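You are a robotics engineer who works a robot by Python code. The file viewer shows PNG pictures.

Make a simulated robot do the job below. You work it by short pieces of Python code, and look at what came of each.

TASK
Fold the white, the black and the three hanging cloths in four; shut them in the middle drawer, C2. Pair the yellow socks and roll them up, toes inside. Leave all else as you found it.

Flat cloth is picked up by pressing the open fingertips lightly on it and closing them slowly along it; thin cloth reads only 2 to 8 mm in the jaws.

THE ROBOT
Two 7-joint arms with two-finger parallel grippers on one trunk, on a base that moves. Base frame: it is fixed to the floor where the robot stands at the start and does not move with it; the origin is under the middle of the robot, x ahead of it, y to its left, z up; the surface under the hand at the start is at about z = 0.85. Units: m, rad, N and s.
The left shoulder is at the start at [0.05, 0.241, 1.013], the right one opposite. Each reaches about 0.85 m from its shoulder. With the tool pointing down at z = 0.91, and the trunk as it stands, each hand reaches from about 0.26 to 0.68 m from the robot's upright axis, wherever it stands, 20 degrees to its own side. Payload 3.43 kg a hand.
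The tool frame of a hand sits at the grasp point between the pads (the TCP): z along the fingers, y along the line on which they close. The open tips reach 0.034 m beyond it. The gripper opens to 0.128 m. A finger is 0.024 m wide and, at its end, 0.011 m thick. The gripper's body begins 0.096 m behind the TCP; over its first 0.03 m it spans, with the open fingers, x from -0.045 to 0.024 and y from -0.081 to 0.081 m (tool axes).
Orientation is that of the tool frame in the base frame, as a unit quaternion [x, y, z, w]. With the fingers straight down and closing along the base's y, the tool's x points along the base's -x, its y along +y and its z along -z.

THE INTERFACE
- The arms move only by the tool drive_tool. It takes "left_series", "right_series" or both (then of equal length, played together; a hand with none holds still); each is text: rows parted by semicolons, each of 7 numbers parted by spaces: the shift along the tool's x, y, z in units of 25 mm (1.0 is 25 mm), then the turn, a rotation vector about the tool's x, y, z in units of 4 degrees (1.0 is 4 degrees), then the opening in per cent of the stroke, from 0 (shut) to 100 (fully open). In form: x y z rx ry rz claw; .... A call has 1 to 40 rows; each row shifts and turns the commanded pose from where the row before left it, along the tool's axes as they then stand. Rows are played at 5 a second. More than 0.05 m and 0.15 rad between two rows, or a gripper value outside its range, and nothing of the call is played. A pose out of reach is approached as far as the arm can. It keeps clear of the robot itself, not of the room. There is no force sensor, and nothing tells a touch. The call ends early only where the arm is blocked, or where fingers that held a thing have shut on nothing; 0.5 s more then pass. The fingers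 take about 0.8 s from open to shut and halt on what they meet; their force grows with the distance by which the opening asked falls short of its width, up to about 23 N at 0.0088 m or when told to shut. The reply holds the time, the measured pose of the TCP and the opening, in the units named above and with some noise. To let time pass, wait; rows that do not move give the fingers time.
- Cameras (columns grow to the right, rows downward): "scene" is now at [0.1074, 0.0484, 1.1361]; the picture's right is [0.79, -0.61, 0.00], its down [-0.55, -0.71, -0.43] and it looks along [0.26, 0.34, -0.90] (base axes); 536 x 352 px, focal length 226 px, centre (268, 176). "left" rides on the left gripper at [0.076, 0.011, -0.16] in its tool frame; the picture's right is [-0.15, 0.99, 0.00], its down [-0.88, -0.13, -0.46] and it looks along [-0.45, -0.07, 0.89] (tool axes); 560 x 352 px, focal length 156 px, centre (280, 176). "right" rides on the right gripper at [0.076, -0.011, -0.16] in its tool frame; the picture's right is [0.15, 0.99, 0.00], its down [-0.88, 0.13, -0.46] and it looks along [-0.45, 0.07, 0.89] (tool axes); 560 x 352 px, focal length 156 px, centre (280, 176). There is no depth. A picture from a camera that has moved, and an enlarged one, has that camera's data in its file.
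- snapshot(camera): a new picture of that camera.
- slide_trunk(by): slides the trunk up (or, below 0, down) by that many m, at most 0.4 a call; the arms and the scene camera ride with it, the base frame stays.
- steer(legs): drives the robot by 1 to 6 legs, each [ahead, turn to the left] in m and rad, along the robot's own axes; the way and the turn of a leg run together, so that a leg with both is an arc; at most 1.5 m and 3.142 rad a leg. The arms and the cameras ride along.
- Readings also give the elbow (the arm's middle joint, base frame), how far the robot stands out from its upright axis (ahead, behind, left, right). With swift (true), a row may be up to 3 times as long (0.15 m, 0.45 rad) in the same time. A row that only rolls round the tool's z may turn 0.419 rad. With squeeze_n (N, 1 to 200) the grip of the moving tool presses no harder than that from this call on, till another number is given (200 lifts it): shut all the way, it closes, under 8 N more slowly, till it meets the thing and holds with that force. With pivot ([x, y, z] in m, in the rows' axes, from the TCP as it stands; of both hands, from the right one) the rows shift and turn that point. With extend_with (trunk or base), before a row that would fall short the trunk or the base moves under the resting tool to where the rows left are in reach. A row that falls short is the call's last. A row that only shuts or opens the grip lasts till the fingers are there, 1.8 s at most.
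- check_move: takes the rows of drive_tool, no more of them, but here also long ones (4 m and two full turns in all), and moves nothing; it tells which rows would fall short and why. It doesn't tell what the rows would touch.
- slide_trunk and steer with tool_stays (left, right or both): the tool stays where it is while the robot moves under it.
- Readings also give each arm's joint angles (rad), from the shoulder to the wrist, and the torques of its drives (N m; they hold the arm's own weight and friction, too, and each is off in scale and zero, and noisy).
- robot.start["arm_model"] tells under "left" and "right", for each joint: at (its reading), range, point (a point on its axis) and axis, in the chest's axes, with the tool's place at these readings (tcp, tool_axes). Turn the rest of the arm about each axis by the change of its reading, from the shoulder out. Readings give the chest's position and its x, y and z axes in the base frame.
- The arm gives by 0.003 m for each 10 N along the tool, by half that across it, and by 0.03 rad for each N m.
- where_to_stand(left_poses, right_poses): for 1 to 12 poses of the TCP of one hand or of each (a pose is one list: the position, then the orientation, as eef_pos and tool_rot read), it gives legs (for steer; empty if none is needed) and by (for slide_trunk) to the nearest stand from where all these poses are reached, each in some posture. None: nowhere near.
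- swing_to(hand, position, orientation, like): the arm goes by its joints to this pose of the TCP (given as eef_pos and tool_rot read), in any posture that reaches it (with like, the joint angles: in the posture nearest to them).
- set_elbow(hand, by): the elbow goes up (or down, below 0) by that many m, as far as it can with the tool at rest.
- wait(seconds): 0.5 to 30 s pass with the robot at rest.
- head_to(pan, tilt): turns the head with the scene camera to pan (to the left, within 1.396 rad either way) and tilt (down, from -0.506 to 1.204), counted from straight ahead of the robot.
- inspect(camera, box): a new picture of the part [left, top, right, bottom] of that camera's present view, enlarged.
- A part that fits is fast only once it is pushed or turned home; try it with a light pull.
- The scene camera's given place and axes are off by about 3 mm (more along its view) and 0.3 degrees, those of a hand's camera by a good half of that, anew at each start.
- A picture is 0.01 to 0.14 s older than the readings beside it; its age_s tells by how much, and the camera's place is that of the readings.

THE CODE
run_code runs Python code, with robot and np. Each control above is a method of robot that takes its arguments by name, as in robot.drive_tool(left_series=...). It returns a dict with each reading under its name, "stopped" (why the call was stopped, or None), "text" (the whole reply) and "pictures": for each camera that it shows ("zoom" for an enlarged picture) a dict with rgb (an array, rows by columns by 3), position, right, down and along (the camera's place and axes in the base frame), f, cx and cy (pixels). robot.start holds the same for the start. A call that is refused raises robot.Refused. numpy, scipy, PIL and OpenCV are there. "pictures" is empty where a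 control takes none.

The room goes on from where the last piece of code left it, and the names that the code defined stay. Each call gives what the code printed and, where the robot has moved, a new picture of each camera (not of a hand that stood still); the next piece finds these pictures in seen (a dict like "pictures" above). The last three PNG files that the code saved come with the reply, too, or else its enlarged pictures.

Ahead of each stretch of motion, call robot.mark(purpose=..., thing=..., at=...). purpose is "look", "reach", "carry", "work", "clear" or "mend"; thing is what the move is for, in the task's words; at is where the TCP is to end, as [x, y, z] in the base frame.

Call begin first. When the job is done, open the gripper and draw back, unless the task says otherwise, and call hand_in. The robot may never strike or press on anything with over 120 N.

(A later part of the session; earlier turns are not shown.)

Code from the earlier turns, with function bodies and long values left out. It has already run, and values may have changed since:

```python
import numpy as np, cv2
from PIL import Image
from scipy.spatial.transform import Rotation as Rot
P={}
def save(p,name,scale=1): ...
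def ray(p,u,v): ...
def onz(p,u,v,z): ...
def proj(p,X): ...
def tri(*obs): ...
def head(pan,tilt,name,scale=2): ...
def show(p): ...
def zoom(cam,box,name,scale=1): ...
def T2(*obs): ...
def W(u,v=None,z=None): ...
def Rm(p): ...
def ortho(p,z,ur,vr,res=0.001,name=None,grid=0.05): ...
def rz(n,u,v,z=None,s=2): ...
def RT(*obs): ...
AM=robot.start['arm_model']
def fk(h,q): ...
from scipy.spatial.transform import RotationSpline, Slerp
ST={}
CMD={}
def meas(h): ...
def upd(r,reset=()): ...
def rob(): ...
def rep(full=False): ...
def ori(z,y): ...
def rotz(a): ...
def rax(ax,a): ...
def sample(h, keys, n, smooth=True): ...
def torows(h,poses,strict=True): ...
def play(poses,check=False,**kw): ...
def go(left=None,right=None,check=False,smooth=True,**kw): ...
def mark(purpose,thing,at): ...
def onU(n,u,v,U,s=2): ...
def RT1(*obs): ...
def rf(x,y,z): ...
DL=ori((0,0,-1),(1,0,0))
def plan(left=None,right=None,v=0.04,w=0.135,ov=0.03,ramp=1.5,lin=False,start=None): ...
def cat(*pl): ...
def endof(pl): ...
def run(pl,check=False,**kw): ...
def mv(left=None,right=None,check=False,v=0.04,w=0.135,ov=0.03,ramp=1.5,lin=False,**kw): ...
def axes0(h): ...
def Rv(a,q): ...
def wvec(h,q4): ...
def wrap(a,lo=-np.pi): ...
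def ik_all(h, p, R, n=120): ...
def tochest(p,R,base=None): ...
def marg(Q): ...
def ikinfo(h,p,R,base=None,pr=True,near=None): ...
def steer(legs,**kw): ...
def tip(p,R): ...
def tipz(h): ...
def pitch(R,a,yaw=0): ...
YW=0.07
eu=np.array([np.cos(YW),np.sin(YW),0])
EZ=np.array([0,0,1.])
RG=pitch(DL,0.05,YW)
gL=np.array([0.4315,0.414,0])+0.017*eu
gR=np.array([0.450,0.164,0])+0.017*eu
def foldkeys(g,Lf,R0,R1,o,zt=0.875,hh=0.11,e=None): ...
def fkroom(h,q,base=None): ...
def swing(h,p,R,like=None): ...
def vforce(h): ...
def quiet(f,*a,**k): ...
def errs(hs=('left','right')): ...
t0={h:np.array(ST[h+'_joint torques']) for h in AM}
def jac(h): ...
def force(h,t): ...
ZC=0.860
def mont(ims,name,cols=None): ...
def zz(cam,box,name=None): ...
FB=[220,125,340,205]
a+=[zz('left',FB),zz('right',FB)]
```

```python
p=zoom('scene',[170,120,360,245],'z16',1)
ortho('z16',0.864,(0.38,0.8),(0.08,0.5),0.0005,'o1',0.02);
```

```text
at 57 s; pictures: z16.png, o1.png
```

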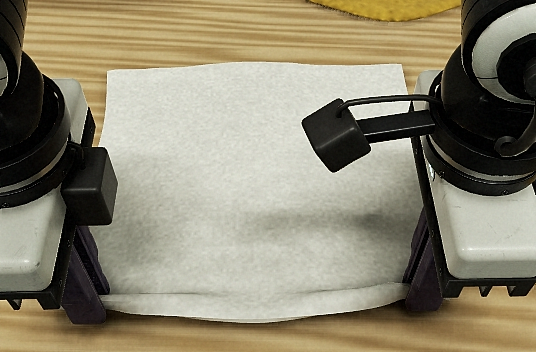

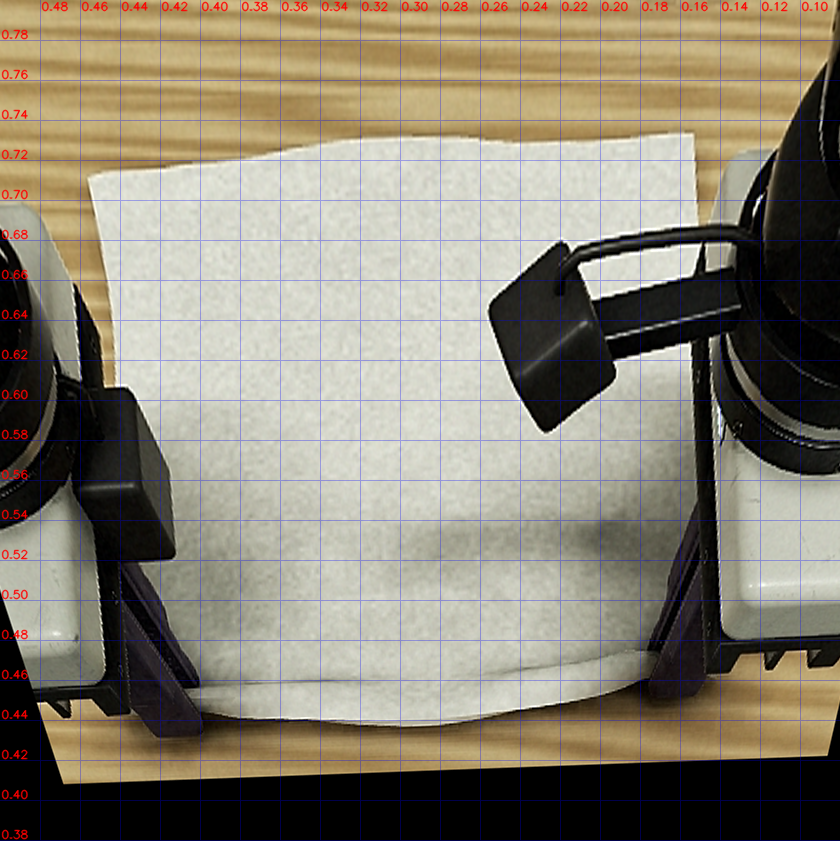

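```python
RV=pitch(DL,-0.05,YW)
def arc(g0,g1,R0,R1,z1=0.876,hh=0.085,z0=ZC):
    ks=[]
    for f,hz in[(0.14,0.45),(0.5,1.0),(0.85,0.62),(1,None)]:
        R=Slerp([0,1],Rot.from_matrix([R0,R1]))(f).as_matrix(); p=np.array(g0)*(1-f)+np.array(g1)*f
        p[2]=z1 if hz is None else z0+hh*hz
        ks.append((tip(p,R),R))
    return ks
tL=np.array([0.671,0.427,0]);tR=np.array([0.690,0.179,0])
pl=plan(arc(gL,tL,RG,RV),arc(gR,tR,RG,RV),v=0.02,ramp=2)
r=run(pl,True)
if 'every row' in r['text']:
    mark('work','white cloth',tip(tL+EZ*0.876,RV)); quiet(run,pl); errs()
    mont([zz('left',[200,110,380,230]),zz('right',[200,110,380,230]),zz('scene',[170,110,360,235],'z16')],'m1',2)
```

```text
17 rows: every row is in reach
   left tip [0.6708 0.4268 0.8762] err [-0.4 -0.1  0.2] rot [-0.003 -0.006 -0.001] gap 0.008 tau [14.61, 0.62, 4.35, -1.33, -0.19, 0.09, -0.01]
   right tip [0.6901 0.1788 0.8762] err [ 0.  -0.3  0.2] rot [ 0.002 -0.003 -0.001] gap 0.0048 tau [19.35, -0.12, 5.44, -1.42, -0.02, 0.2, -0.05]
at 61 s; pictures: scene, right, left, m1.png
```

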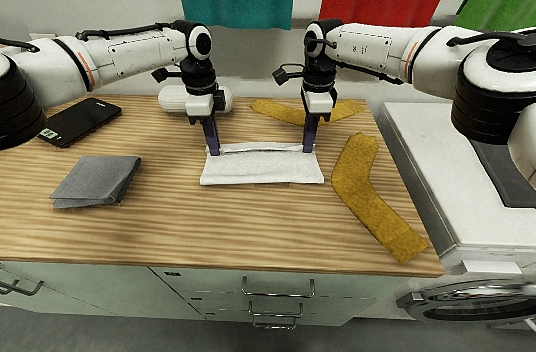

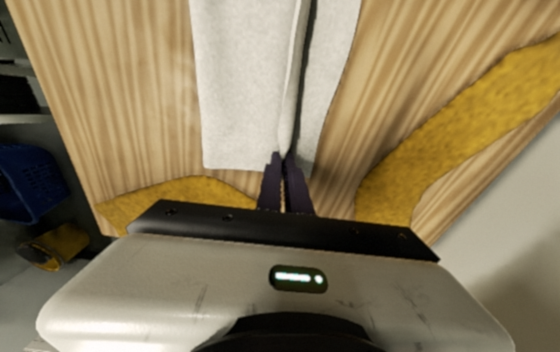

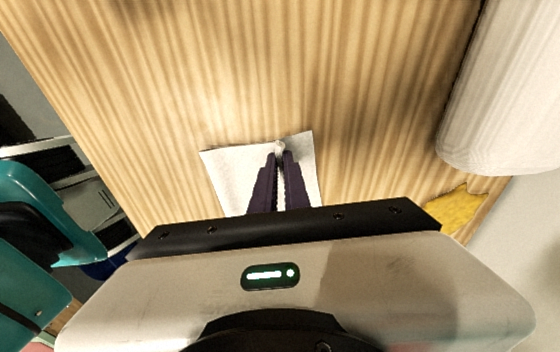

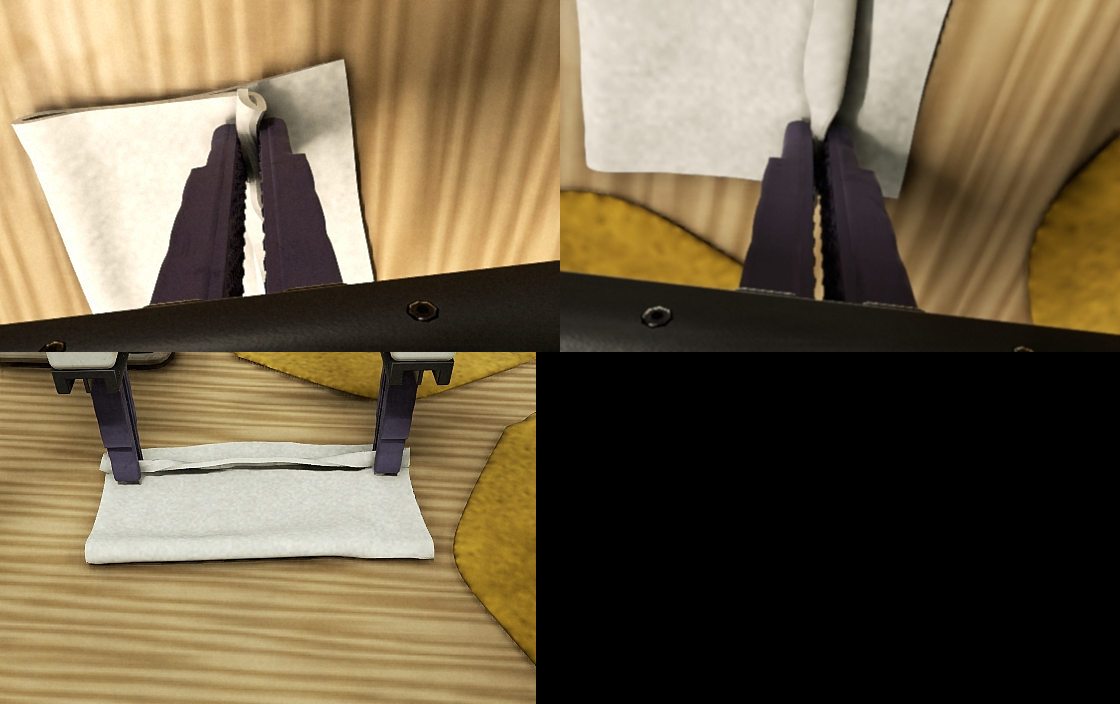

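```python
R2=pitch(DL,0.1,YW)
mark('clear','white cloth',tip(tL+0.03*eu+EZ*0.878,R2))
quiet(mv,[(tip(tL+0.028*eu+EZ*0.879,R2),R2,0.05)],[(tip(tR+0.028*eu+EZ*0.879,R2),R2,0.05)],v=0.008,ov=0.012,ramp=0); errs()
mont([zz('left',[200,110,380,230]),zz('right',[200,110,380,230]),zz('scene',[170,110,360,235],'z16')],'m1',2)
```

```text
left tip [0.6992 0.4286 0.879 ] err [ 0.3 -0.4 -0. ] rot [0.003 0.    0.001] gap 0.0496 tau [14.11, 0.41, 4.99, -1.66, -0.13, 0.1, -0.05]
   right tip [0.7185 0.1807 0.8793] err [ 0.6 -0.5  0.3] rot [ 0.006 -0.    -0.002] gap 0.0498 tau [18.43, -1.17, 6.32, -1.83, -0.07, 0.02, -0.09]
at 63 s; pictures: scene, right, left, m1.png
```

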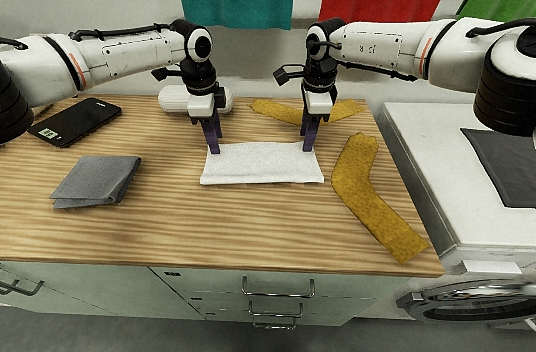

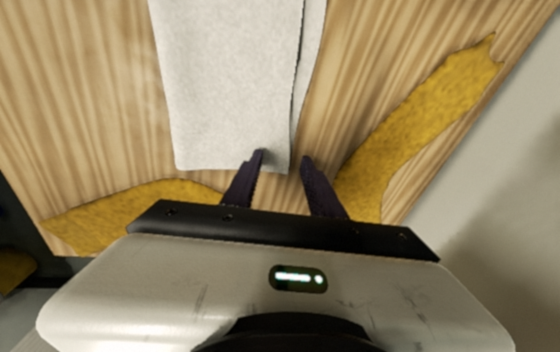

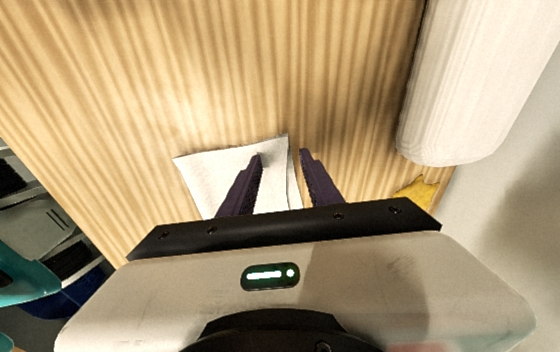

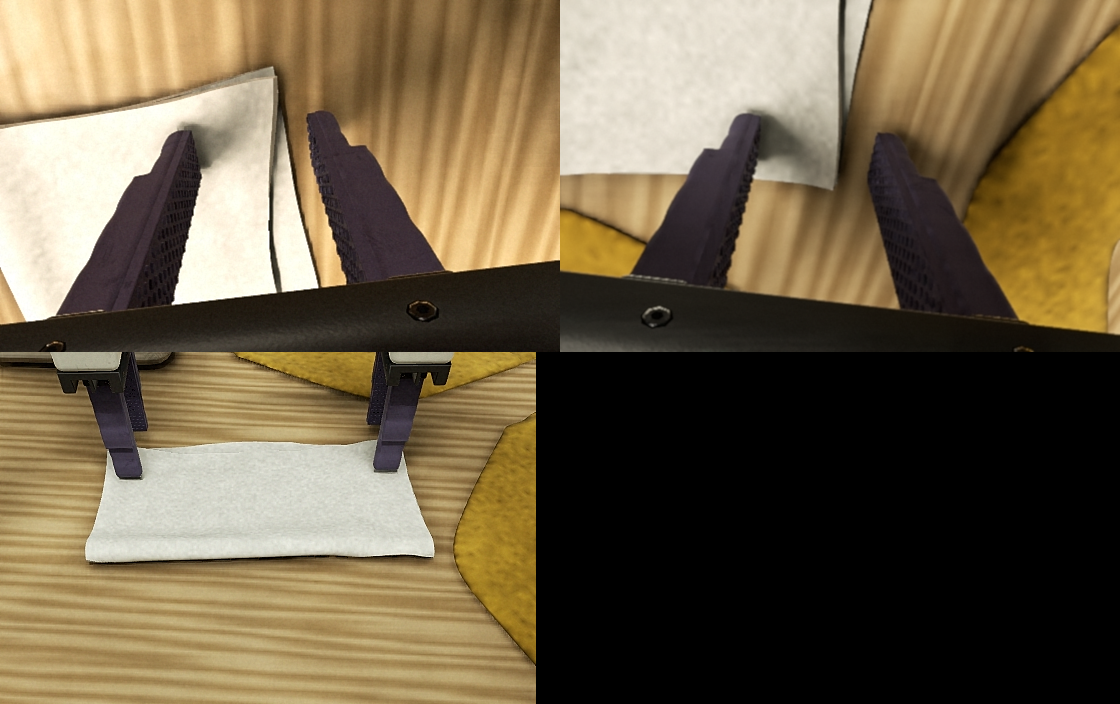

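```python
ortho('z16',0.868,(0.52,0.78),(0.10,0.5),0.0005,'o1',0.02);
a=ortho(zz('left',[160,100,340,220]),0.868,(0.52,0.78),(0.36,0.5),0.0005,None,0.02)
b=ortho(zz('right',[150,90,330,210]),0.868,(0.52,0.78),(0.10,0.24),0.0005,None,0.02)
mont([a,b],'m1')
```

```text
at 63 s; pictures: o1.png, m1.png
```

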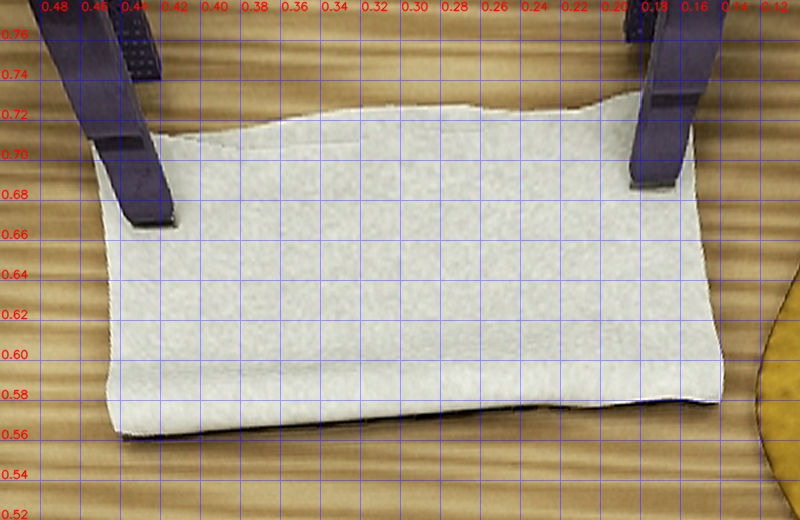

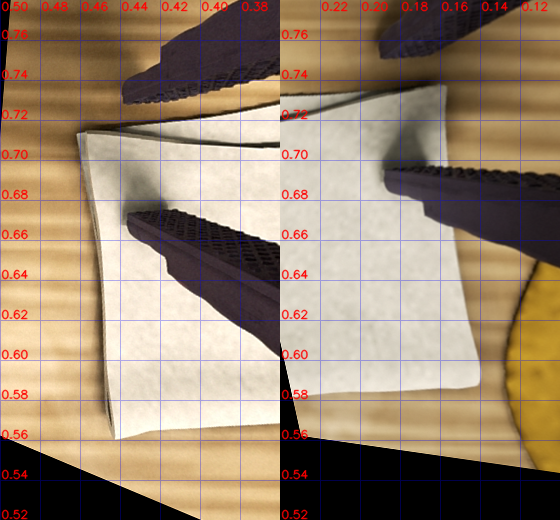

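```python
def pinchpose(E,d,c,g,th,z0,press,ysign,lean=0.0,amax=0.38):
    d=np.array([d[0],d[1],0.]);d/=np.linalg.norm(d)
    a=min(np.arcsin(min(th/(g+0.011),1)),amax)
    z=-EZ*np.cos(a)+d*np.sin(a); yin=d*np.cos(a)+EZ*np.sin(a)
    R=rax(yin,lean)@ori(z,ysign*yin)
    I=np.array([E[0],E[1],z0+np.sin(a)*(g+0.011)-press+0.012*abs(np.sin(lean))])+c*d
    return tip(I-yin*g/2,R),R,g
def pinchrows(E,d,c,g0,gf,th,z0,press,ysign,lean=0.0,step=0.006,amax=0.38):
    n=int(np.ceil((g0-gf)/step)); gs=np.linspace(g0,gf,n+1)[1:]
    ps=[pinchpose(E,d,c,g,th,z0,press,ysign,lean,amax) for g in gs]
    o=list(gs[1:])+[max(gf-0.008,0)]
    ps=[(p,R,oo) for (p,R,g),oo in zip(ps,o)]
    return ps+[(ps[-1][0],ps[-1][1],0.0)]
E=(0.637,0.448); dd=np.array([0.067,-0.998,0])
p0,R0,g0=pinchpose(E,dd,0.045,0.055,0.0065,ZC,0.0012,-1); print(R0,p0)
Rr=pitch(DL,0.5,0)
pl=plan([((0.675,0.43,0.96),rotz(0.35)@R2,0.055),(p0+EZ*0.045,R0,0.055),(p0+EZ*0.008,R0,0.055)],
        [((0.70,0.165,0.96),pitch(DL,0.15,YW),0.05),((0.62,0.02,1.03),Rr,0.05),((0.60,-0.02,1.05),Rr,0.05)],v=0.03)
r=run(pl,True)
if 'every row' in r['text']:
    mark('reach','white cloth',p0); quiet(run,pl); errs()
    mont([zz('left',[200,110,380,230]),zz('scene',[170,110,360,235],'z16')],'m1',2)
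```

```text
[[-0.9978 -0.0667  0.0066]
 [-0.067   0.9929 -0.0983]
 [ 0.     -0.0985 -0.9951]] [0.638  0.4337 0.8964]
15 rows: every row is in reach
   left tip [0.6384 0.4307 0.8712] err [0.2 0.1 0.6] rot [ 0.003 -0.     0.   ] gap 0.0546 tau [13.66, 0.23, 5.92, -1.42, 0.07, 0.1, -0.05]
   right tip [ 0.6159 -0.02    1.02  ] err [-0.3 -0.3 -0.1] rot [0.006 0.002 0.007] gap 0.0498 tau [11.52, -7.83, 10.12, -1.58, -0.35, -0.19, -0.04]
at 66 s; pictures: scene, right, left, m1.png
```

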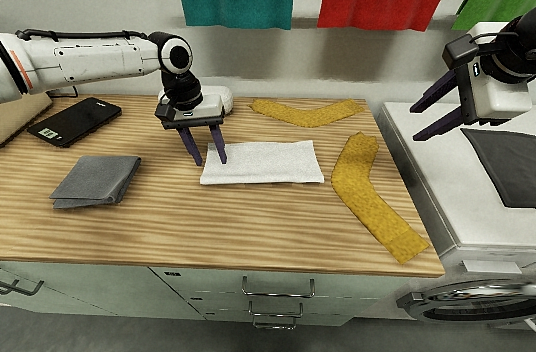

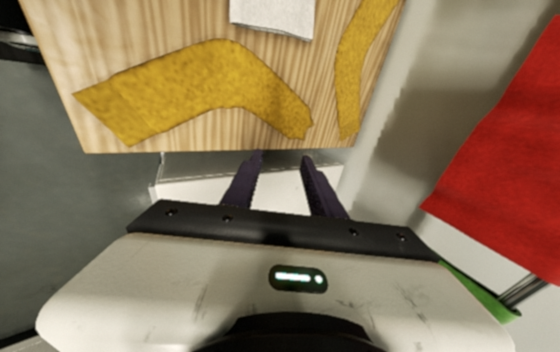

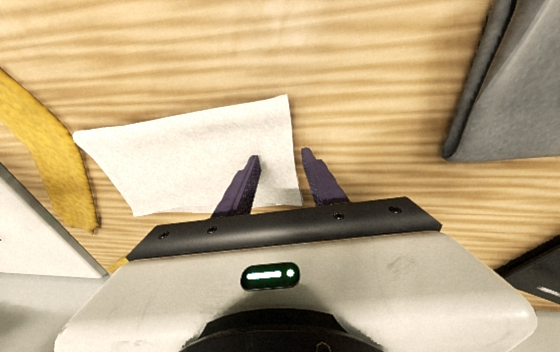

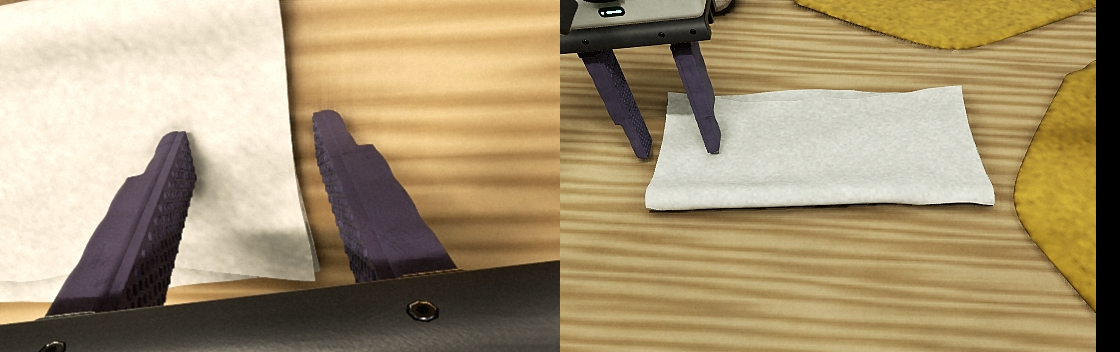

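```python
mark('work','white cloth',p0)
t0={h:np.array(ST[h+'_joint torques']) for h in AM}
quiet(mv,[(p0,R0)],v=0.004,ramp=0); errs(['left']); print(force('left',t0['left']))
quiet(run,{'left':pinchrows(E,dd,0.045,0.055,0.014,0.0065,ZC,0.0012,-1)}); errs(['left']); print(force('left',t0['left']),ST['t'])
mont([zz('left',[200,90,380,210]),zz('scene',[170,110,360,235],'z16')],'m1',2)
```

```text
left tip [0.6385 0.4307 0.8641] err [0.2 0.2 1.5] rot [ 0.001 -0.002 -0.001] gap 0.0546 tau [12.25, 0.18, 5.36, -1.25, -0.05, 0.17, -0.06]
[-0.4161  0.2634  2.7806]
   left tip [0.6401 0.4105 0.8655] err [0.3 0.5 2.1] rot [ 0.003 -0.006 -0.   ] gap 0.0092 tau [11.66, -0.27, 5.12, -0.89, 0.22, 0.31, -0.03]
[-0.2532  1.3185  3.7911] 69.6
at 70 s; pictures: scene, left, m1.png
```

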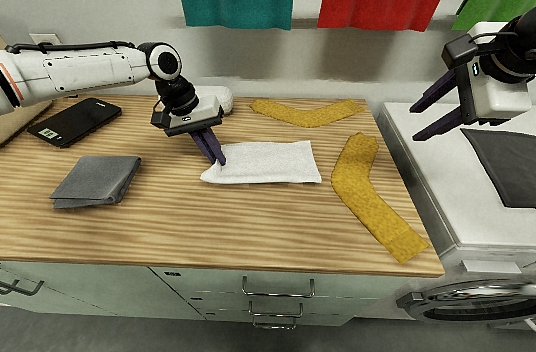

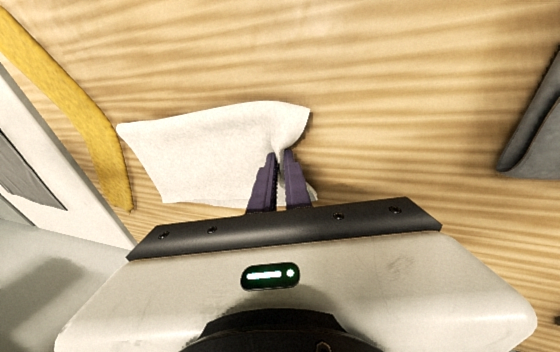

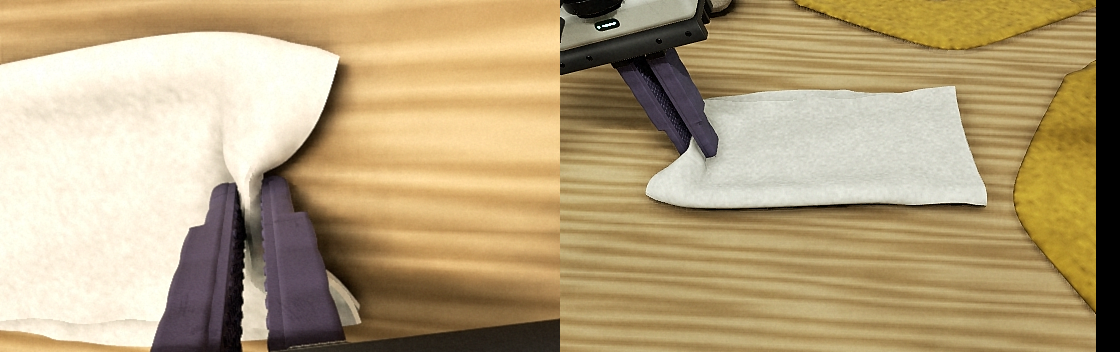

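```python
g0=tipz('left'); g1=np.array([0.654,0.207,0]); Rs=CMD['left'][1]
R1=ori((0.14,0.01,-1),(-0.067,1,0))
ks=arc(g0,g1,Rs,R1,z1=0.884,hh=0.09)
r=run(plan(ks,v=0.02),True)
if 'every row' in r['text']:
    mark('work','white cloth',ks[-1][0]); quiet(mv,ks[:2],v=0.02); errs(['left'])
    mont([zz('left',[150,60,410,230]),zz('scene',[170,100,360,225],'z16')],'m1',2)
```

```text
15 rows: every row is in reach
   left tip [0.6473 0.3087 0.9508] err [0.3 0.1 0.8] rot [-0.004  0.001 -0.003] gap 0.0088 tau [13.78, -0.11, 5.22, -2.47, -0.21, 0.07, -0.01]
at 72 s; pictures: scene, left, m1.png
```

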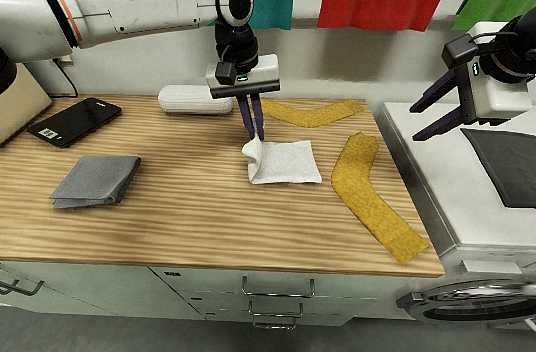

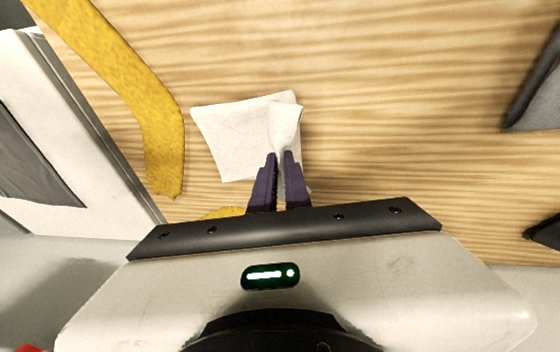

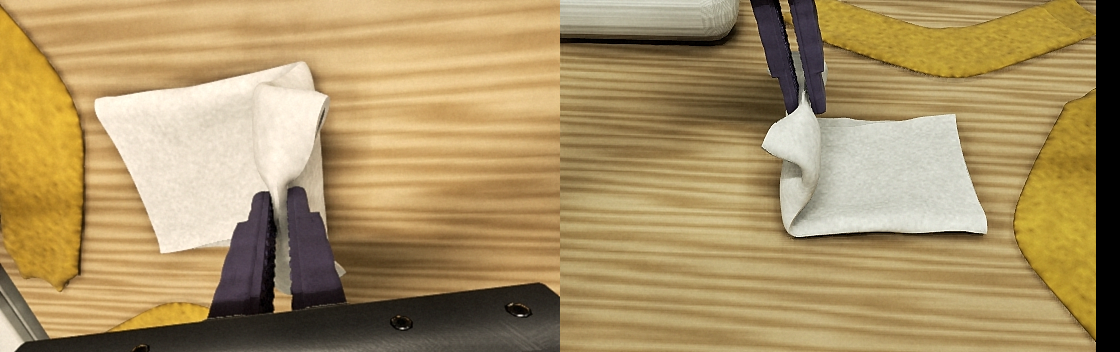

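```python
R1b=ori((0.24,0.15,-1),(-0.067,1,0))
ks=[(tip((0.652,0.24,0.922),R1b),R1b),(tip((0.654,0.208,0.886),R1b),R1b)]
r=run(plan(ks,v=0.02),True)
if 'every row' in r['text']:
    quiet(mv,ks,v=0.02); errs(['left'])
    mont([zz('left',[150,60,410,230]),zz('scene',[220,115,350,200],'z16'),zz('right',[200,0,350,90])],'m1',2)
```

```text
8 rows: every row is in reach
   left tip [0.6539 0.2081 0.8866] err [-0.1  0.1  0.6] rot [ 0.001 -0.    -0.002] gap 0.0088 tau [12.32, 0.27, 4.16, 0.07, -0.54, 0.12, -0.02]
at 75 s; pictures: scene, left, m1.png
```

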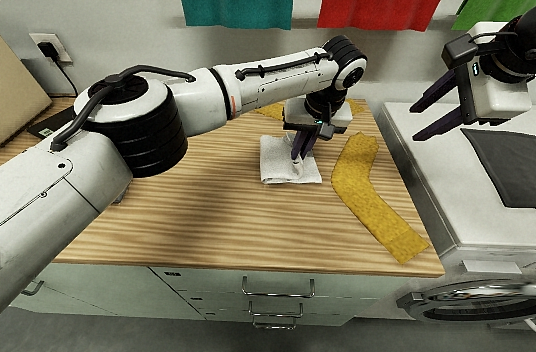

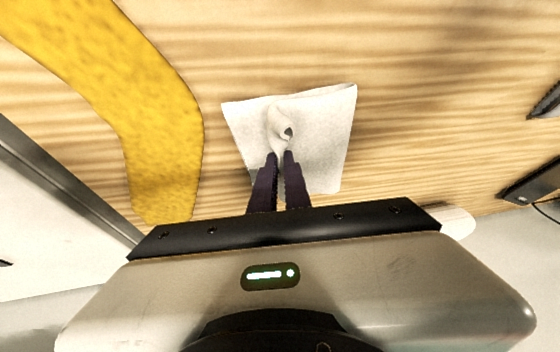

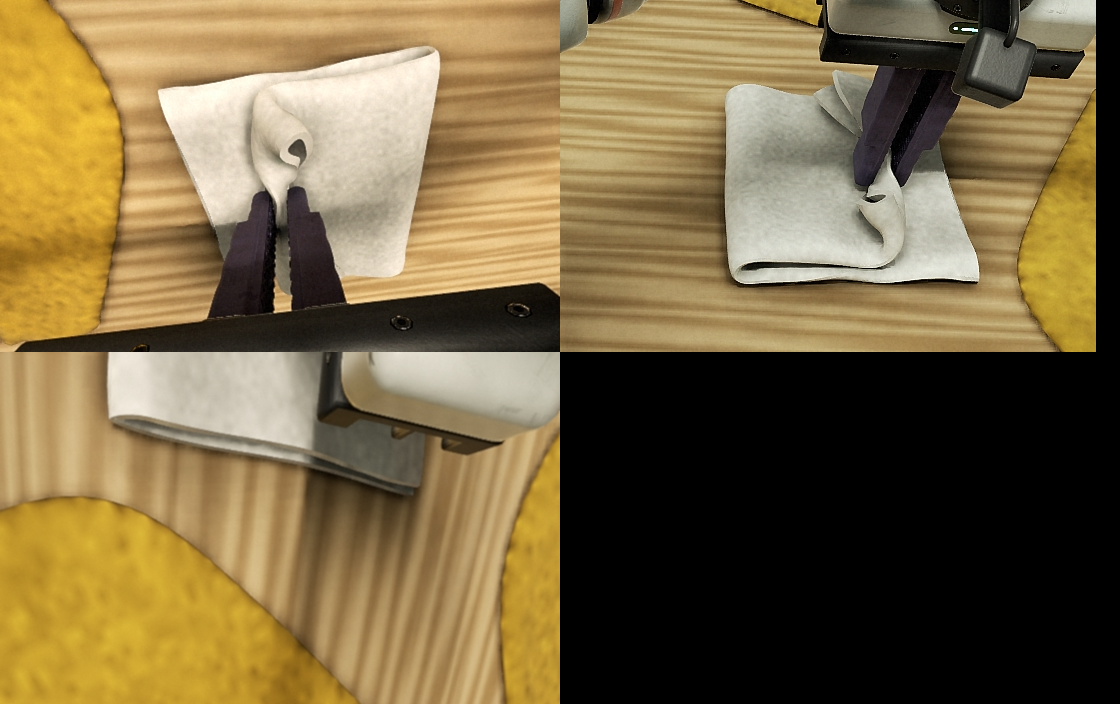

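```python
R1c=ori((0.27,0.0,-1),(-0.067,1,0))
mark('clear','white cloth',tip((0.656,0.172,0.886),R1c))
quiet(mv,[(tip((0.656,0.172,0.887),R1c),R1c,0.06)],v=0.008,ov=0.012,ramp=0); errs(['left'])
mont([zz('left',[150,60,410,230]),zz('scene',[220,115,350,200],'z16')],'m1',2)
```

```text
left tip [0.656  0.1713 0.8876] err [ 0.1 -0.6  0.6] rot [-0.002  0.001  0.006] gap 0.0598 tau [12.33, 0.32, 4.79, 0.45, -0.28, 0.34, -0.03]
at 76 s; pictures: scene, left, m1.png
```

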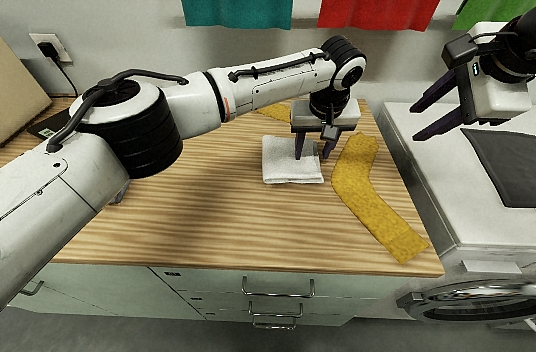

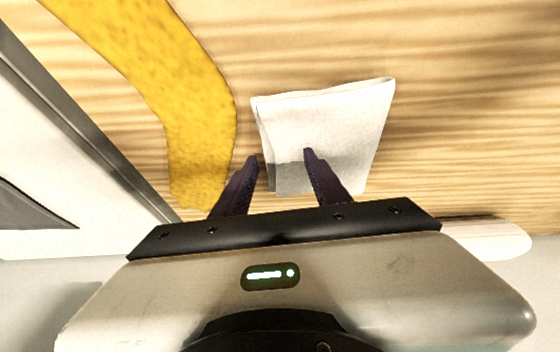

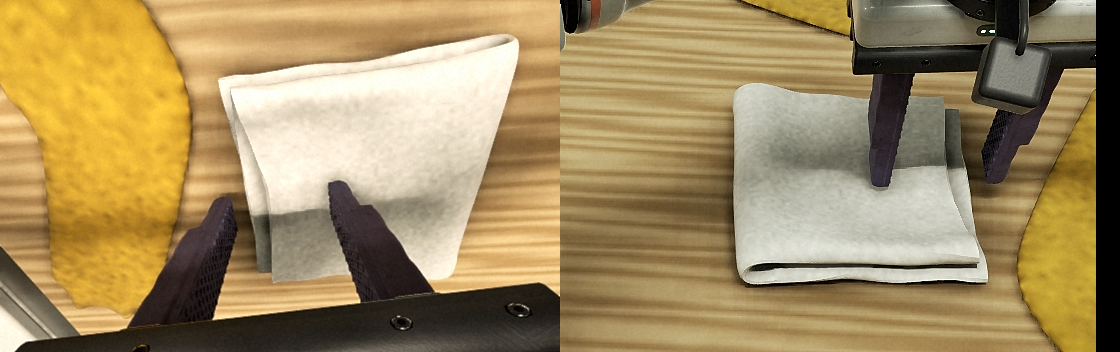

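```python
def HZ(beta=0.0,yaw=0.0): return pitch(DL,np.pi/2+beta,yaw)
RL_=HZ(0.08,-0.15); RR_=HZ(0.08,0.0)
aL=np.array([0.795,0.140,1.243]); aR=np.array([0.795,-0.060,1.243])
def mid(Ra,Rb,f): return Slerp([0,1],Rot.from_matrix([Ra,Rb]))(f).as_matrix()
Rc=CMD['left'][1]
pl=plan([((0.635,0.175,0.975),mid(Rc,RL_,0.12),0.05),((0.66,0.19,1.14),mid(Rc,RL_,0.65),0.045),(tip(aL,RL_),RL_,0.04)],
        [((0.61,-0.04,1.08),mid(Rr,RR_,0.2),0.05),((0.66,-0.06,1.18),mid(Rr,RR_,0.7),0.045),(tip(aR,RR_),RR_,0.04)])
r=run(pl,True)
ikinfo('left',tip((0.868,0.14,1.249),RL_),RL_);ikinfo('right',tip((0.868,-0.06,1.249),RR_),RR_)
if 'every row' in r['text']:
    mark('reach','red hanging cloth',tip(aL,RL_)); quiet(run,pl); rep()
    p=head(-0.25,0.35,'d1')
```

```text
17 rows: every row is in reach
left [0.834 0.145 1.246] d=0.588 margin 0.08 [ 1.92 -0.33 -2.06  0.68 -2.69  0.73 -2.91] elbow [0.32 0.12 0.09] n 7
left [0.834 0.145 1.246] d=0.588 margin 0.12 [ 1.73 -0.28 -1.58  0.68  0.1  -0.78 -0.04] elbow [0.34 0.14 0.05] n 27
right [ 0.834 -0.06   1.246] d=0.478 margin 0.97 [ 1.04  0.57 -0.37  1.47  0.28 -0.73  1.99] elbow [ 0.29 -0.4  -0.12] n 80
t 81.2 stopped None robot(U,V,hd) [0.0745 0.2602 0.036 ] chest z 1.1548 out [0.72, 0.28, 0.3, 0.48]
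  left p [0.7615 0.1448 1.2407] err mm [ 0.  -0.3  0.4] rot err [-0.001 -0.001 -0.002] gap 0.0408 elbow [0.384 0.434 1.293]
     q [2.08, -0.197, -2.066, 1.18, 0.433, -1.009, 0.394] tau [11.61, 4.97, 4.04, -4.56, -1.45, -0.58, -0.02]
  right p [ 0.7606 -0.0616  1.2396] err mm [-0.5 -1.6 -0.7] rot err [-0.001  0.     0.003] gap 0.0408 elbow [ 0.342 -0.144  0.996]
     q [0.836, 0.599, -0.187, 1.813, -2.857, 0.908, -1.18] tau [13.97, 3.42, 6.03, 5.89, -0.44, -1.29, -0.13]
at 83 s; pictures: scene, right, left, d1.png
```

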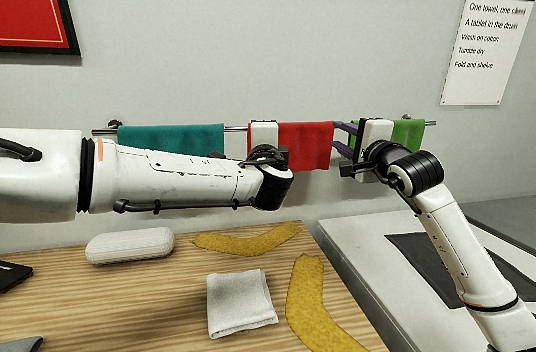

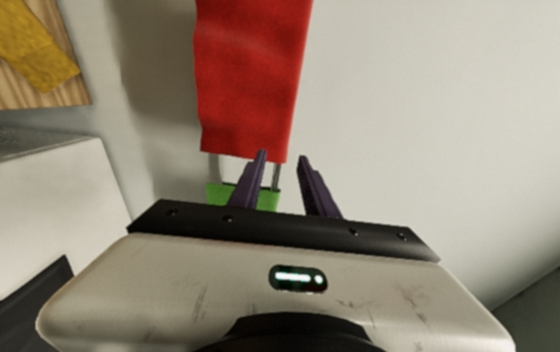

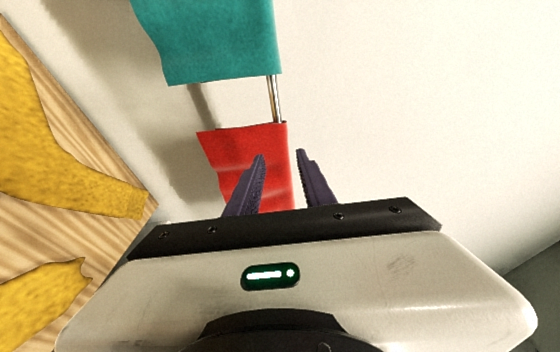

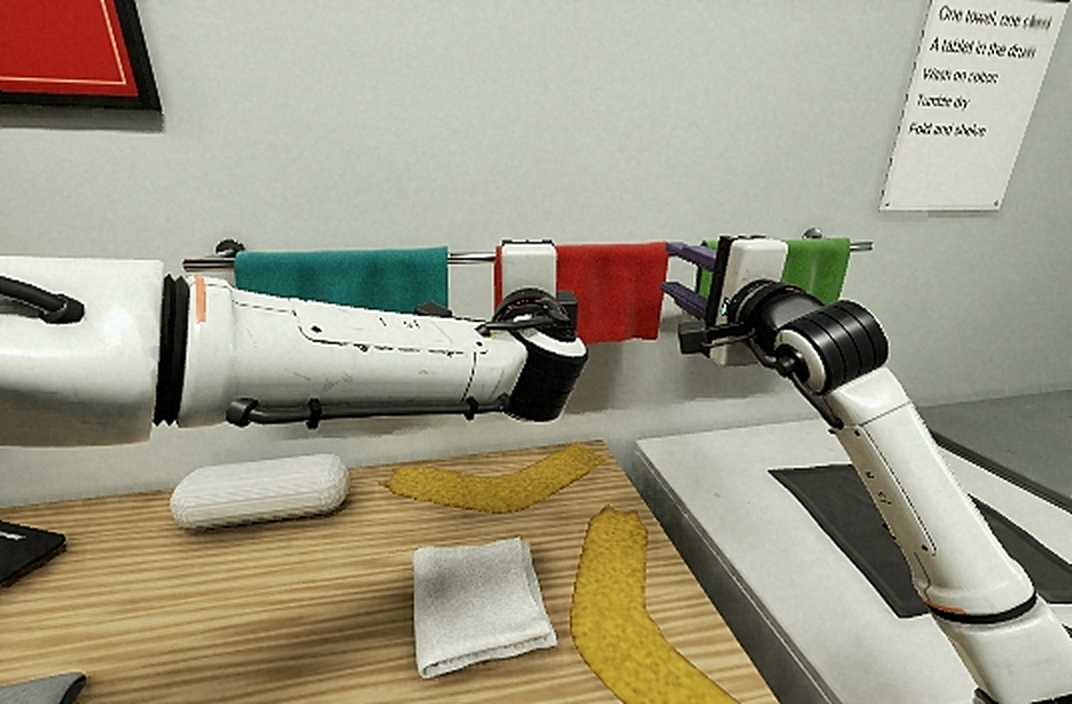

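```python
P['l5']=seen['left'];P['r5']=seen['right']
zoom('left',[160,50,320,150],'z21',2);zoom('right',[185,120,325,208],'z22',2);zoom('scene',[210,105,370,185],'z23',2);
```

```text
at 83 s; pictures: z21.png, z22.png, z23.png
```

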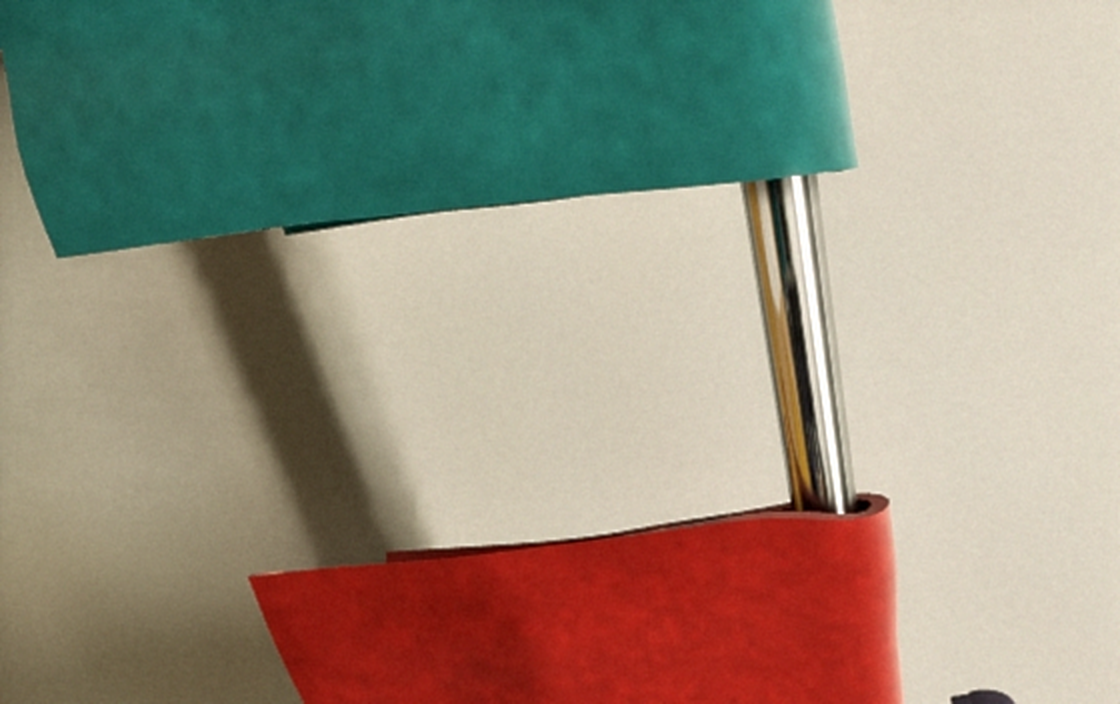

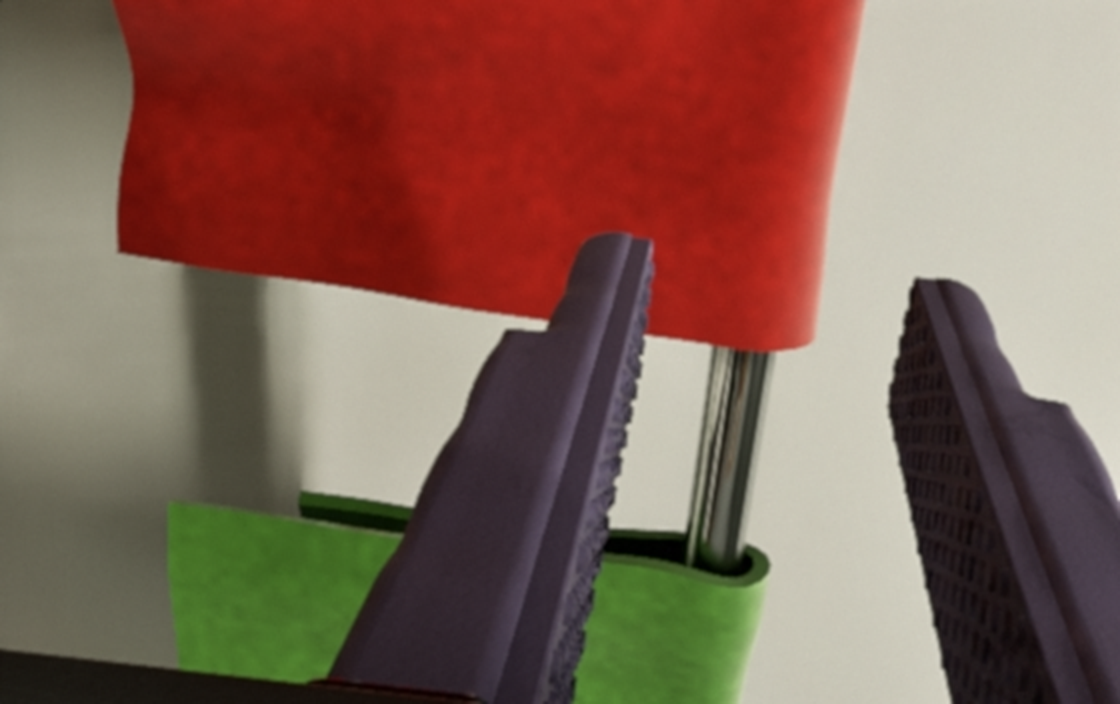

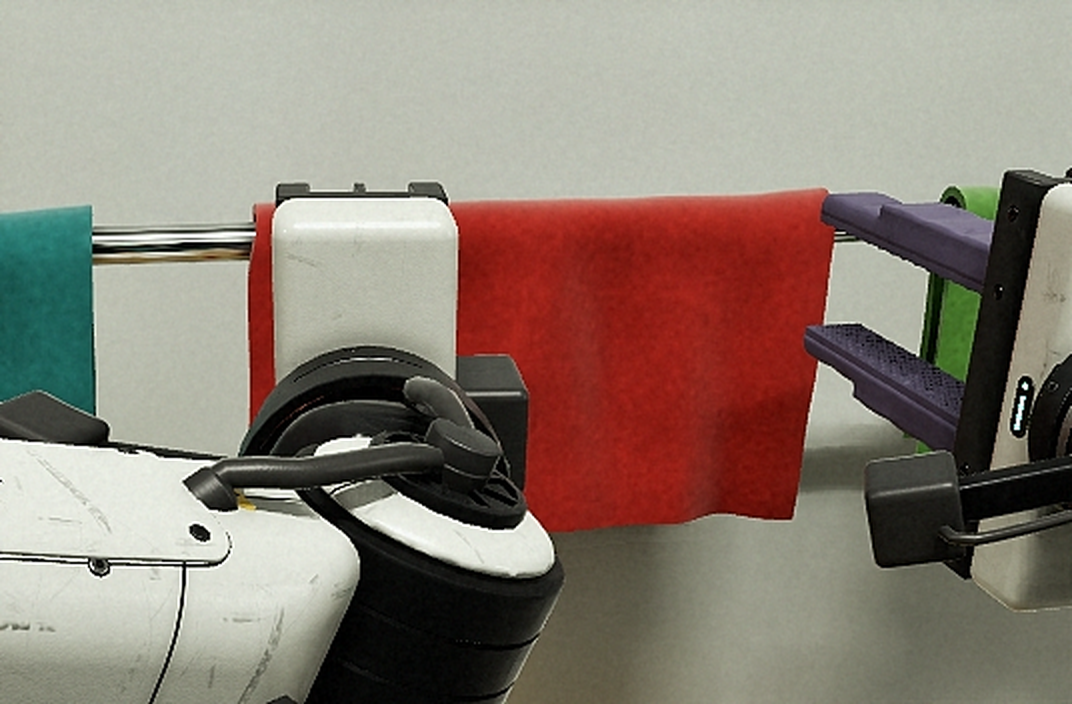

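```python
def rray(n,u,v,s=2):
    o,d=ray(P[n],u/s,v/s); return Rm(o),Rm(d)
def line2(obs):
    A=[];b=[]
    for ob in obs:
        o,d=rray(*ob); n=np.array([-d[2],d[0]]);n/=np.linalg.norm(n);A.append(n);b.append(n@o[[0,2]])
    x=np.linalg.lstsq(np.array(A),np.array(b),rcond=None)[0]; return x,np.array(A)@x-b
print(line2([('z21',780,185),('z21',823,500),('z22',742,355),('z22',716,550),('z23',95,245),('z23',248,241)]))
for ob in [('z21',780,185),('z21',823,500),('z22',742,355),('z22',716,550),('z23',95,245),('z23',248,241)]: print(onU(*ob,0.86),onU(*ob,0.87))
print('dia',onU('z21',742,185,0.862)-onU('z21',818,180,0.862),onU('z22',711,352,0.862)-onU('z22',774,355,0.862))
print('red TR',RT(('z22',814,343),('z23',828,189)),'red BR',RT(('z22',118,251),('z23',792,519)))
print('teal TR',RT(('z21',857,167),('z23',91,206)),'red TL',RT(('z21',889,503),('z23',254,204)))
print('red BL',onU('z21',249,577,0.848),'back',onU('z21',387,551,0.876),'teal BR',onU('z21',58,257,0.845),'back',onU('z21',285,234,0.879))
print('green', onU('z22',168,502,0.85),onU('z22',301,493,0.877),onU('z22',768,565,0.862))
```

```text
(array([0.864 , 1.2499]), array([-0.0013, -0.0011,  0.0013,  0.0004,  0.0002,  0.0005]))
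[0.86   0.2315 1.251 ] [0.87   0.231  1.2515]
[0.86   0.1725 1.2508] [0.87   0.1696 1.2513]
[ 0.86   -0.0938  1.248 ] [ 0.87   -0.0979  1.2493]
[ 0.86   -0.1452  1.249 ] [ 0.87   -0.1513  1.2503]
[0.86   0.2273 1.2503] [0.87   0.2271 1.2488]
[0.86   0.1656 1.25  ] [0.87   0.1644 1.2485]
dia [ 0.      0.0012 -0.0144] [ 0.     -0.0009 -0.0142]
red TR (array([ 0.8607, -0.0905,  1.2643]), array([0.0012, 0.0012])) red BR (array([ 0.8412, -0.0787,  1.1212]), array([0.0026, 0.0026]))
teal TR (array([0.8612, 0.2301, 1.2658]), array([0.0022, 0.0022])) red TL (array([0.8729, 0.1633, 1.265 ]), array([0.0028, 0.0028]))
red BL [0.848  0.1797 1.1306] back [0.876  0.1727 1.1501] teal BR [0.845  0.2389 1.1249] back [0.879  0.2359 1.1525]
green [ 0.85   -0.1384  1.1266] [ 0.877  -0.1493  1.1481] [ 0.862  -0.1495  1.2626]
at 83 s; pictures: none, as the robot has not moved
```

```python
RU,RZ=0.864,1.250
bL=np.array([RU+0.006,0.140,RZ+0.0005]); bR=np.array([RU+0.006,-0.065,RZ+0.0005])
pl=plan([(tip(bL-[0.03,0,0.0],RL_),RL_,0.04),(tip(bL,RL_),RL_,0.038)],[(tip(bR-[0.03,0,0.0],RR_),RR_,0.04),(tip(bR,RR_),RR_,0.038)],v=0.015,ramp=2)
r=run(pl,True)
if 'every row' in r['text']:
    mark('reach','red hanging cloth',tip(bL,RL_)); quiet(run,pl); errs()
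    a=[zz('left',[200,110,360,210]),zz('right',[200,110,360,210])]
    quiet(run,{h:[(CMD[h][0],CMD[h][1],0.0)] for h in AM},squeeze_n=8); errs()
    a+=[zz('left',[200,110,360,210]),zz('right',[200,110,360,210])]; mont(a,'m1',2)
```

```text
8 rows: every row is in reach
   left tip [0.87   0.1391 1.2508] err [ 0.  -0.8  0.5] rot [-0.002  0.005 -0.002] gap 0.0378 tau [13.3, 1.93, 3.58, -0.29, -1.24, 0.1, -0.02]
   right tip [ 0.8698 -0.0654  1.2514] err [-0.2 -0.2  0.9] rot [-0.002 -0.001 -0.006] gap 0.0378 tau [16.62, 2.04, 5.9, 6.6, -0.25, -1.26, -0.09]
   left tip [0.8702 0.1396 1.2503] err [ 0.2 -0.4  0. ] rot [0.004 0.006 0.001] gap 0.0184 tau [15.71, 1.55, 4.23, -0.9, -2.03, 0.35, -0.11]
   right tip [ 0.8684 -0.0652  1.2511] err [-1.6 -0.3  0.6] rot [-0.002  0.001  0.002] gap 0.0126 tau [16.74, 2.51, 6.76, 6.05, -0.43, -1.78, -0.03]
at 88 s; pictures: scene, right, left, m1.png
```

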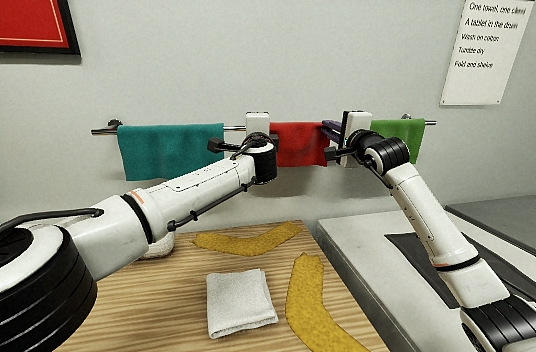

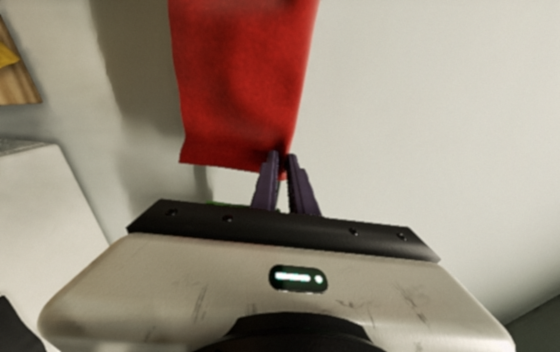

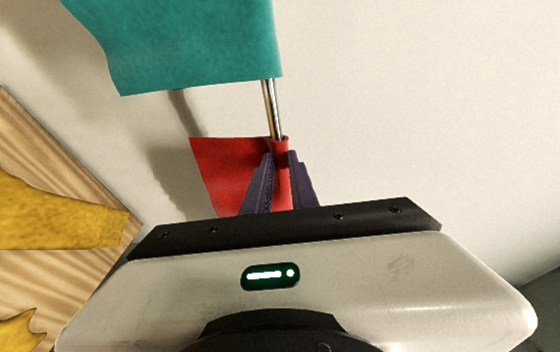

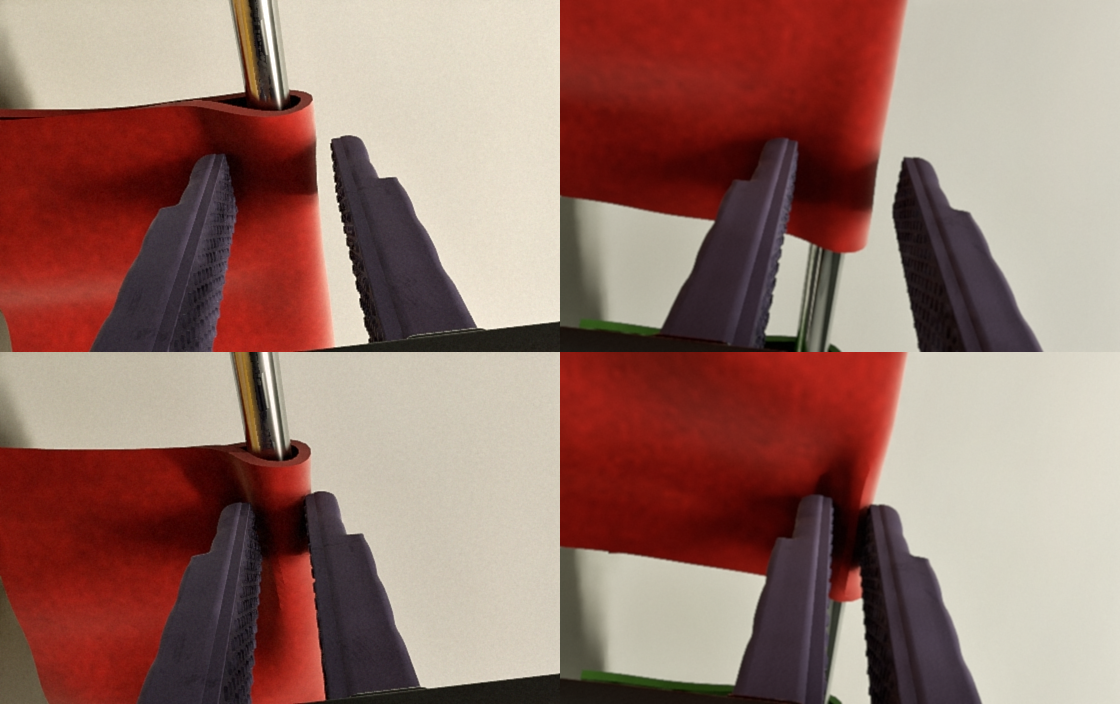

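```python
mark('work','red hanging cloth',tip(bL-[0.024,0,0],RL_))
quiet(mv,[(tip(bL-[0.024,0,0],RL_),RL_)],[(tip(bR-[0.024,0,0],RR_),RR_)],v=0.003,ramp=0,squeeze_n=8); errs(); print(ST['stopped'])
mont([zz('left',[200,110,360,210]),zz('right',[200,110,360,210])],'m1',2)
```

```text
left tip [0.8469 0.1397 1.2512] err [ 0.9 -0.3  0.7] rot [ 0.006 -0.002  0.002] gap 0.0144 tau [13.16, 1.05, 4.86, -0.96, -1.35, 0.1, -0.05]
   right tip [ 0.8457 -0.0651  1.2503] err [-0.3 -0.2 -0.1] rot [0.    0.003 0.003] gap 0.0048 tau [15.1, 3.15, 6.88, 6.3, -0.37, -1.26, -0.14]
None
at 91 s; pictures: scene, right, left, m1.png
```

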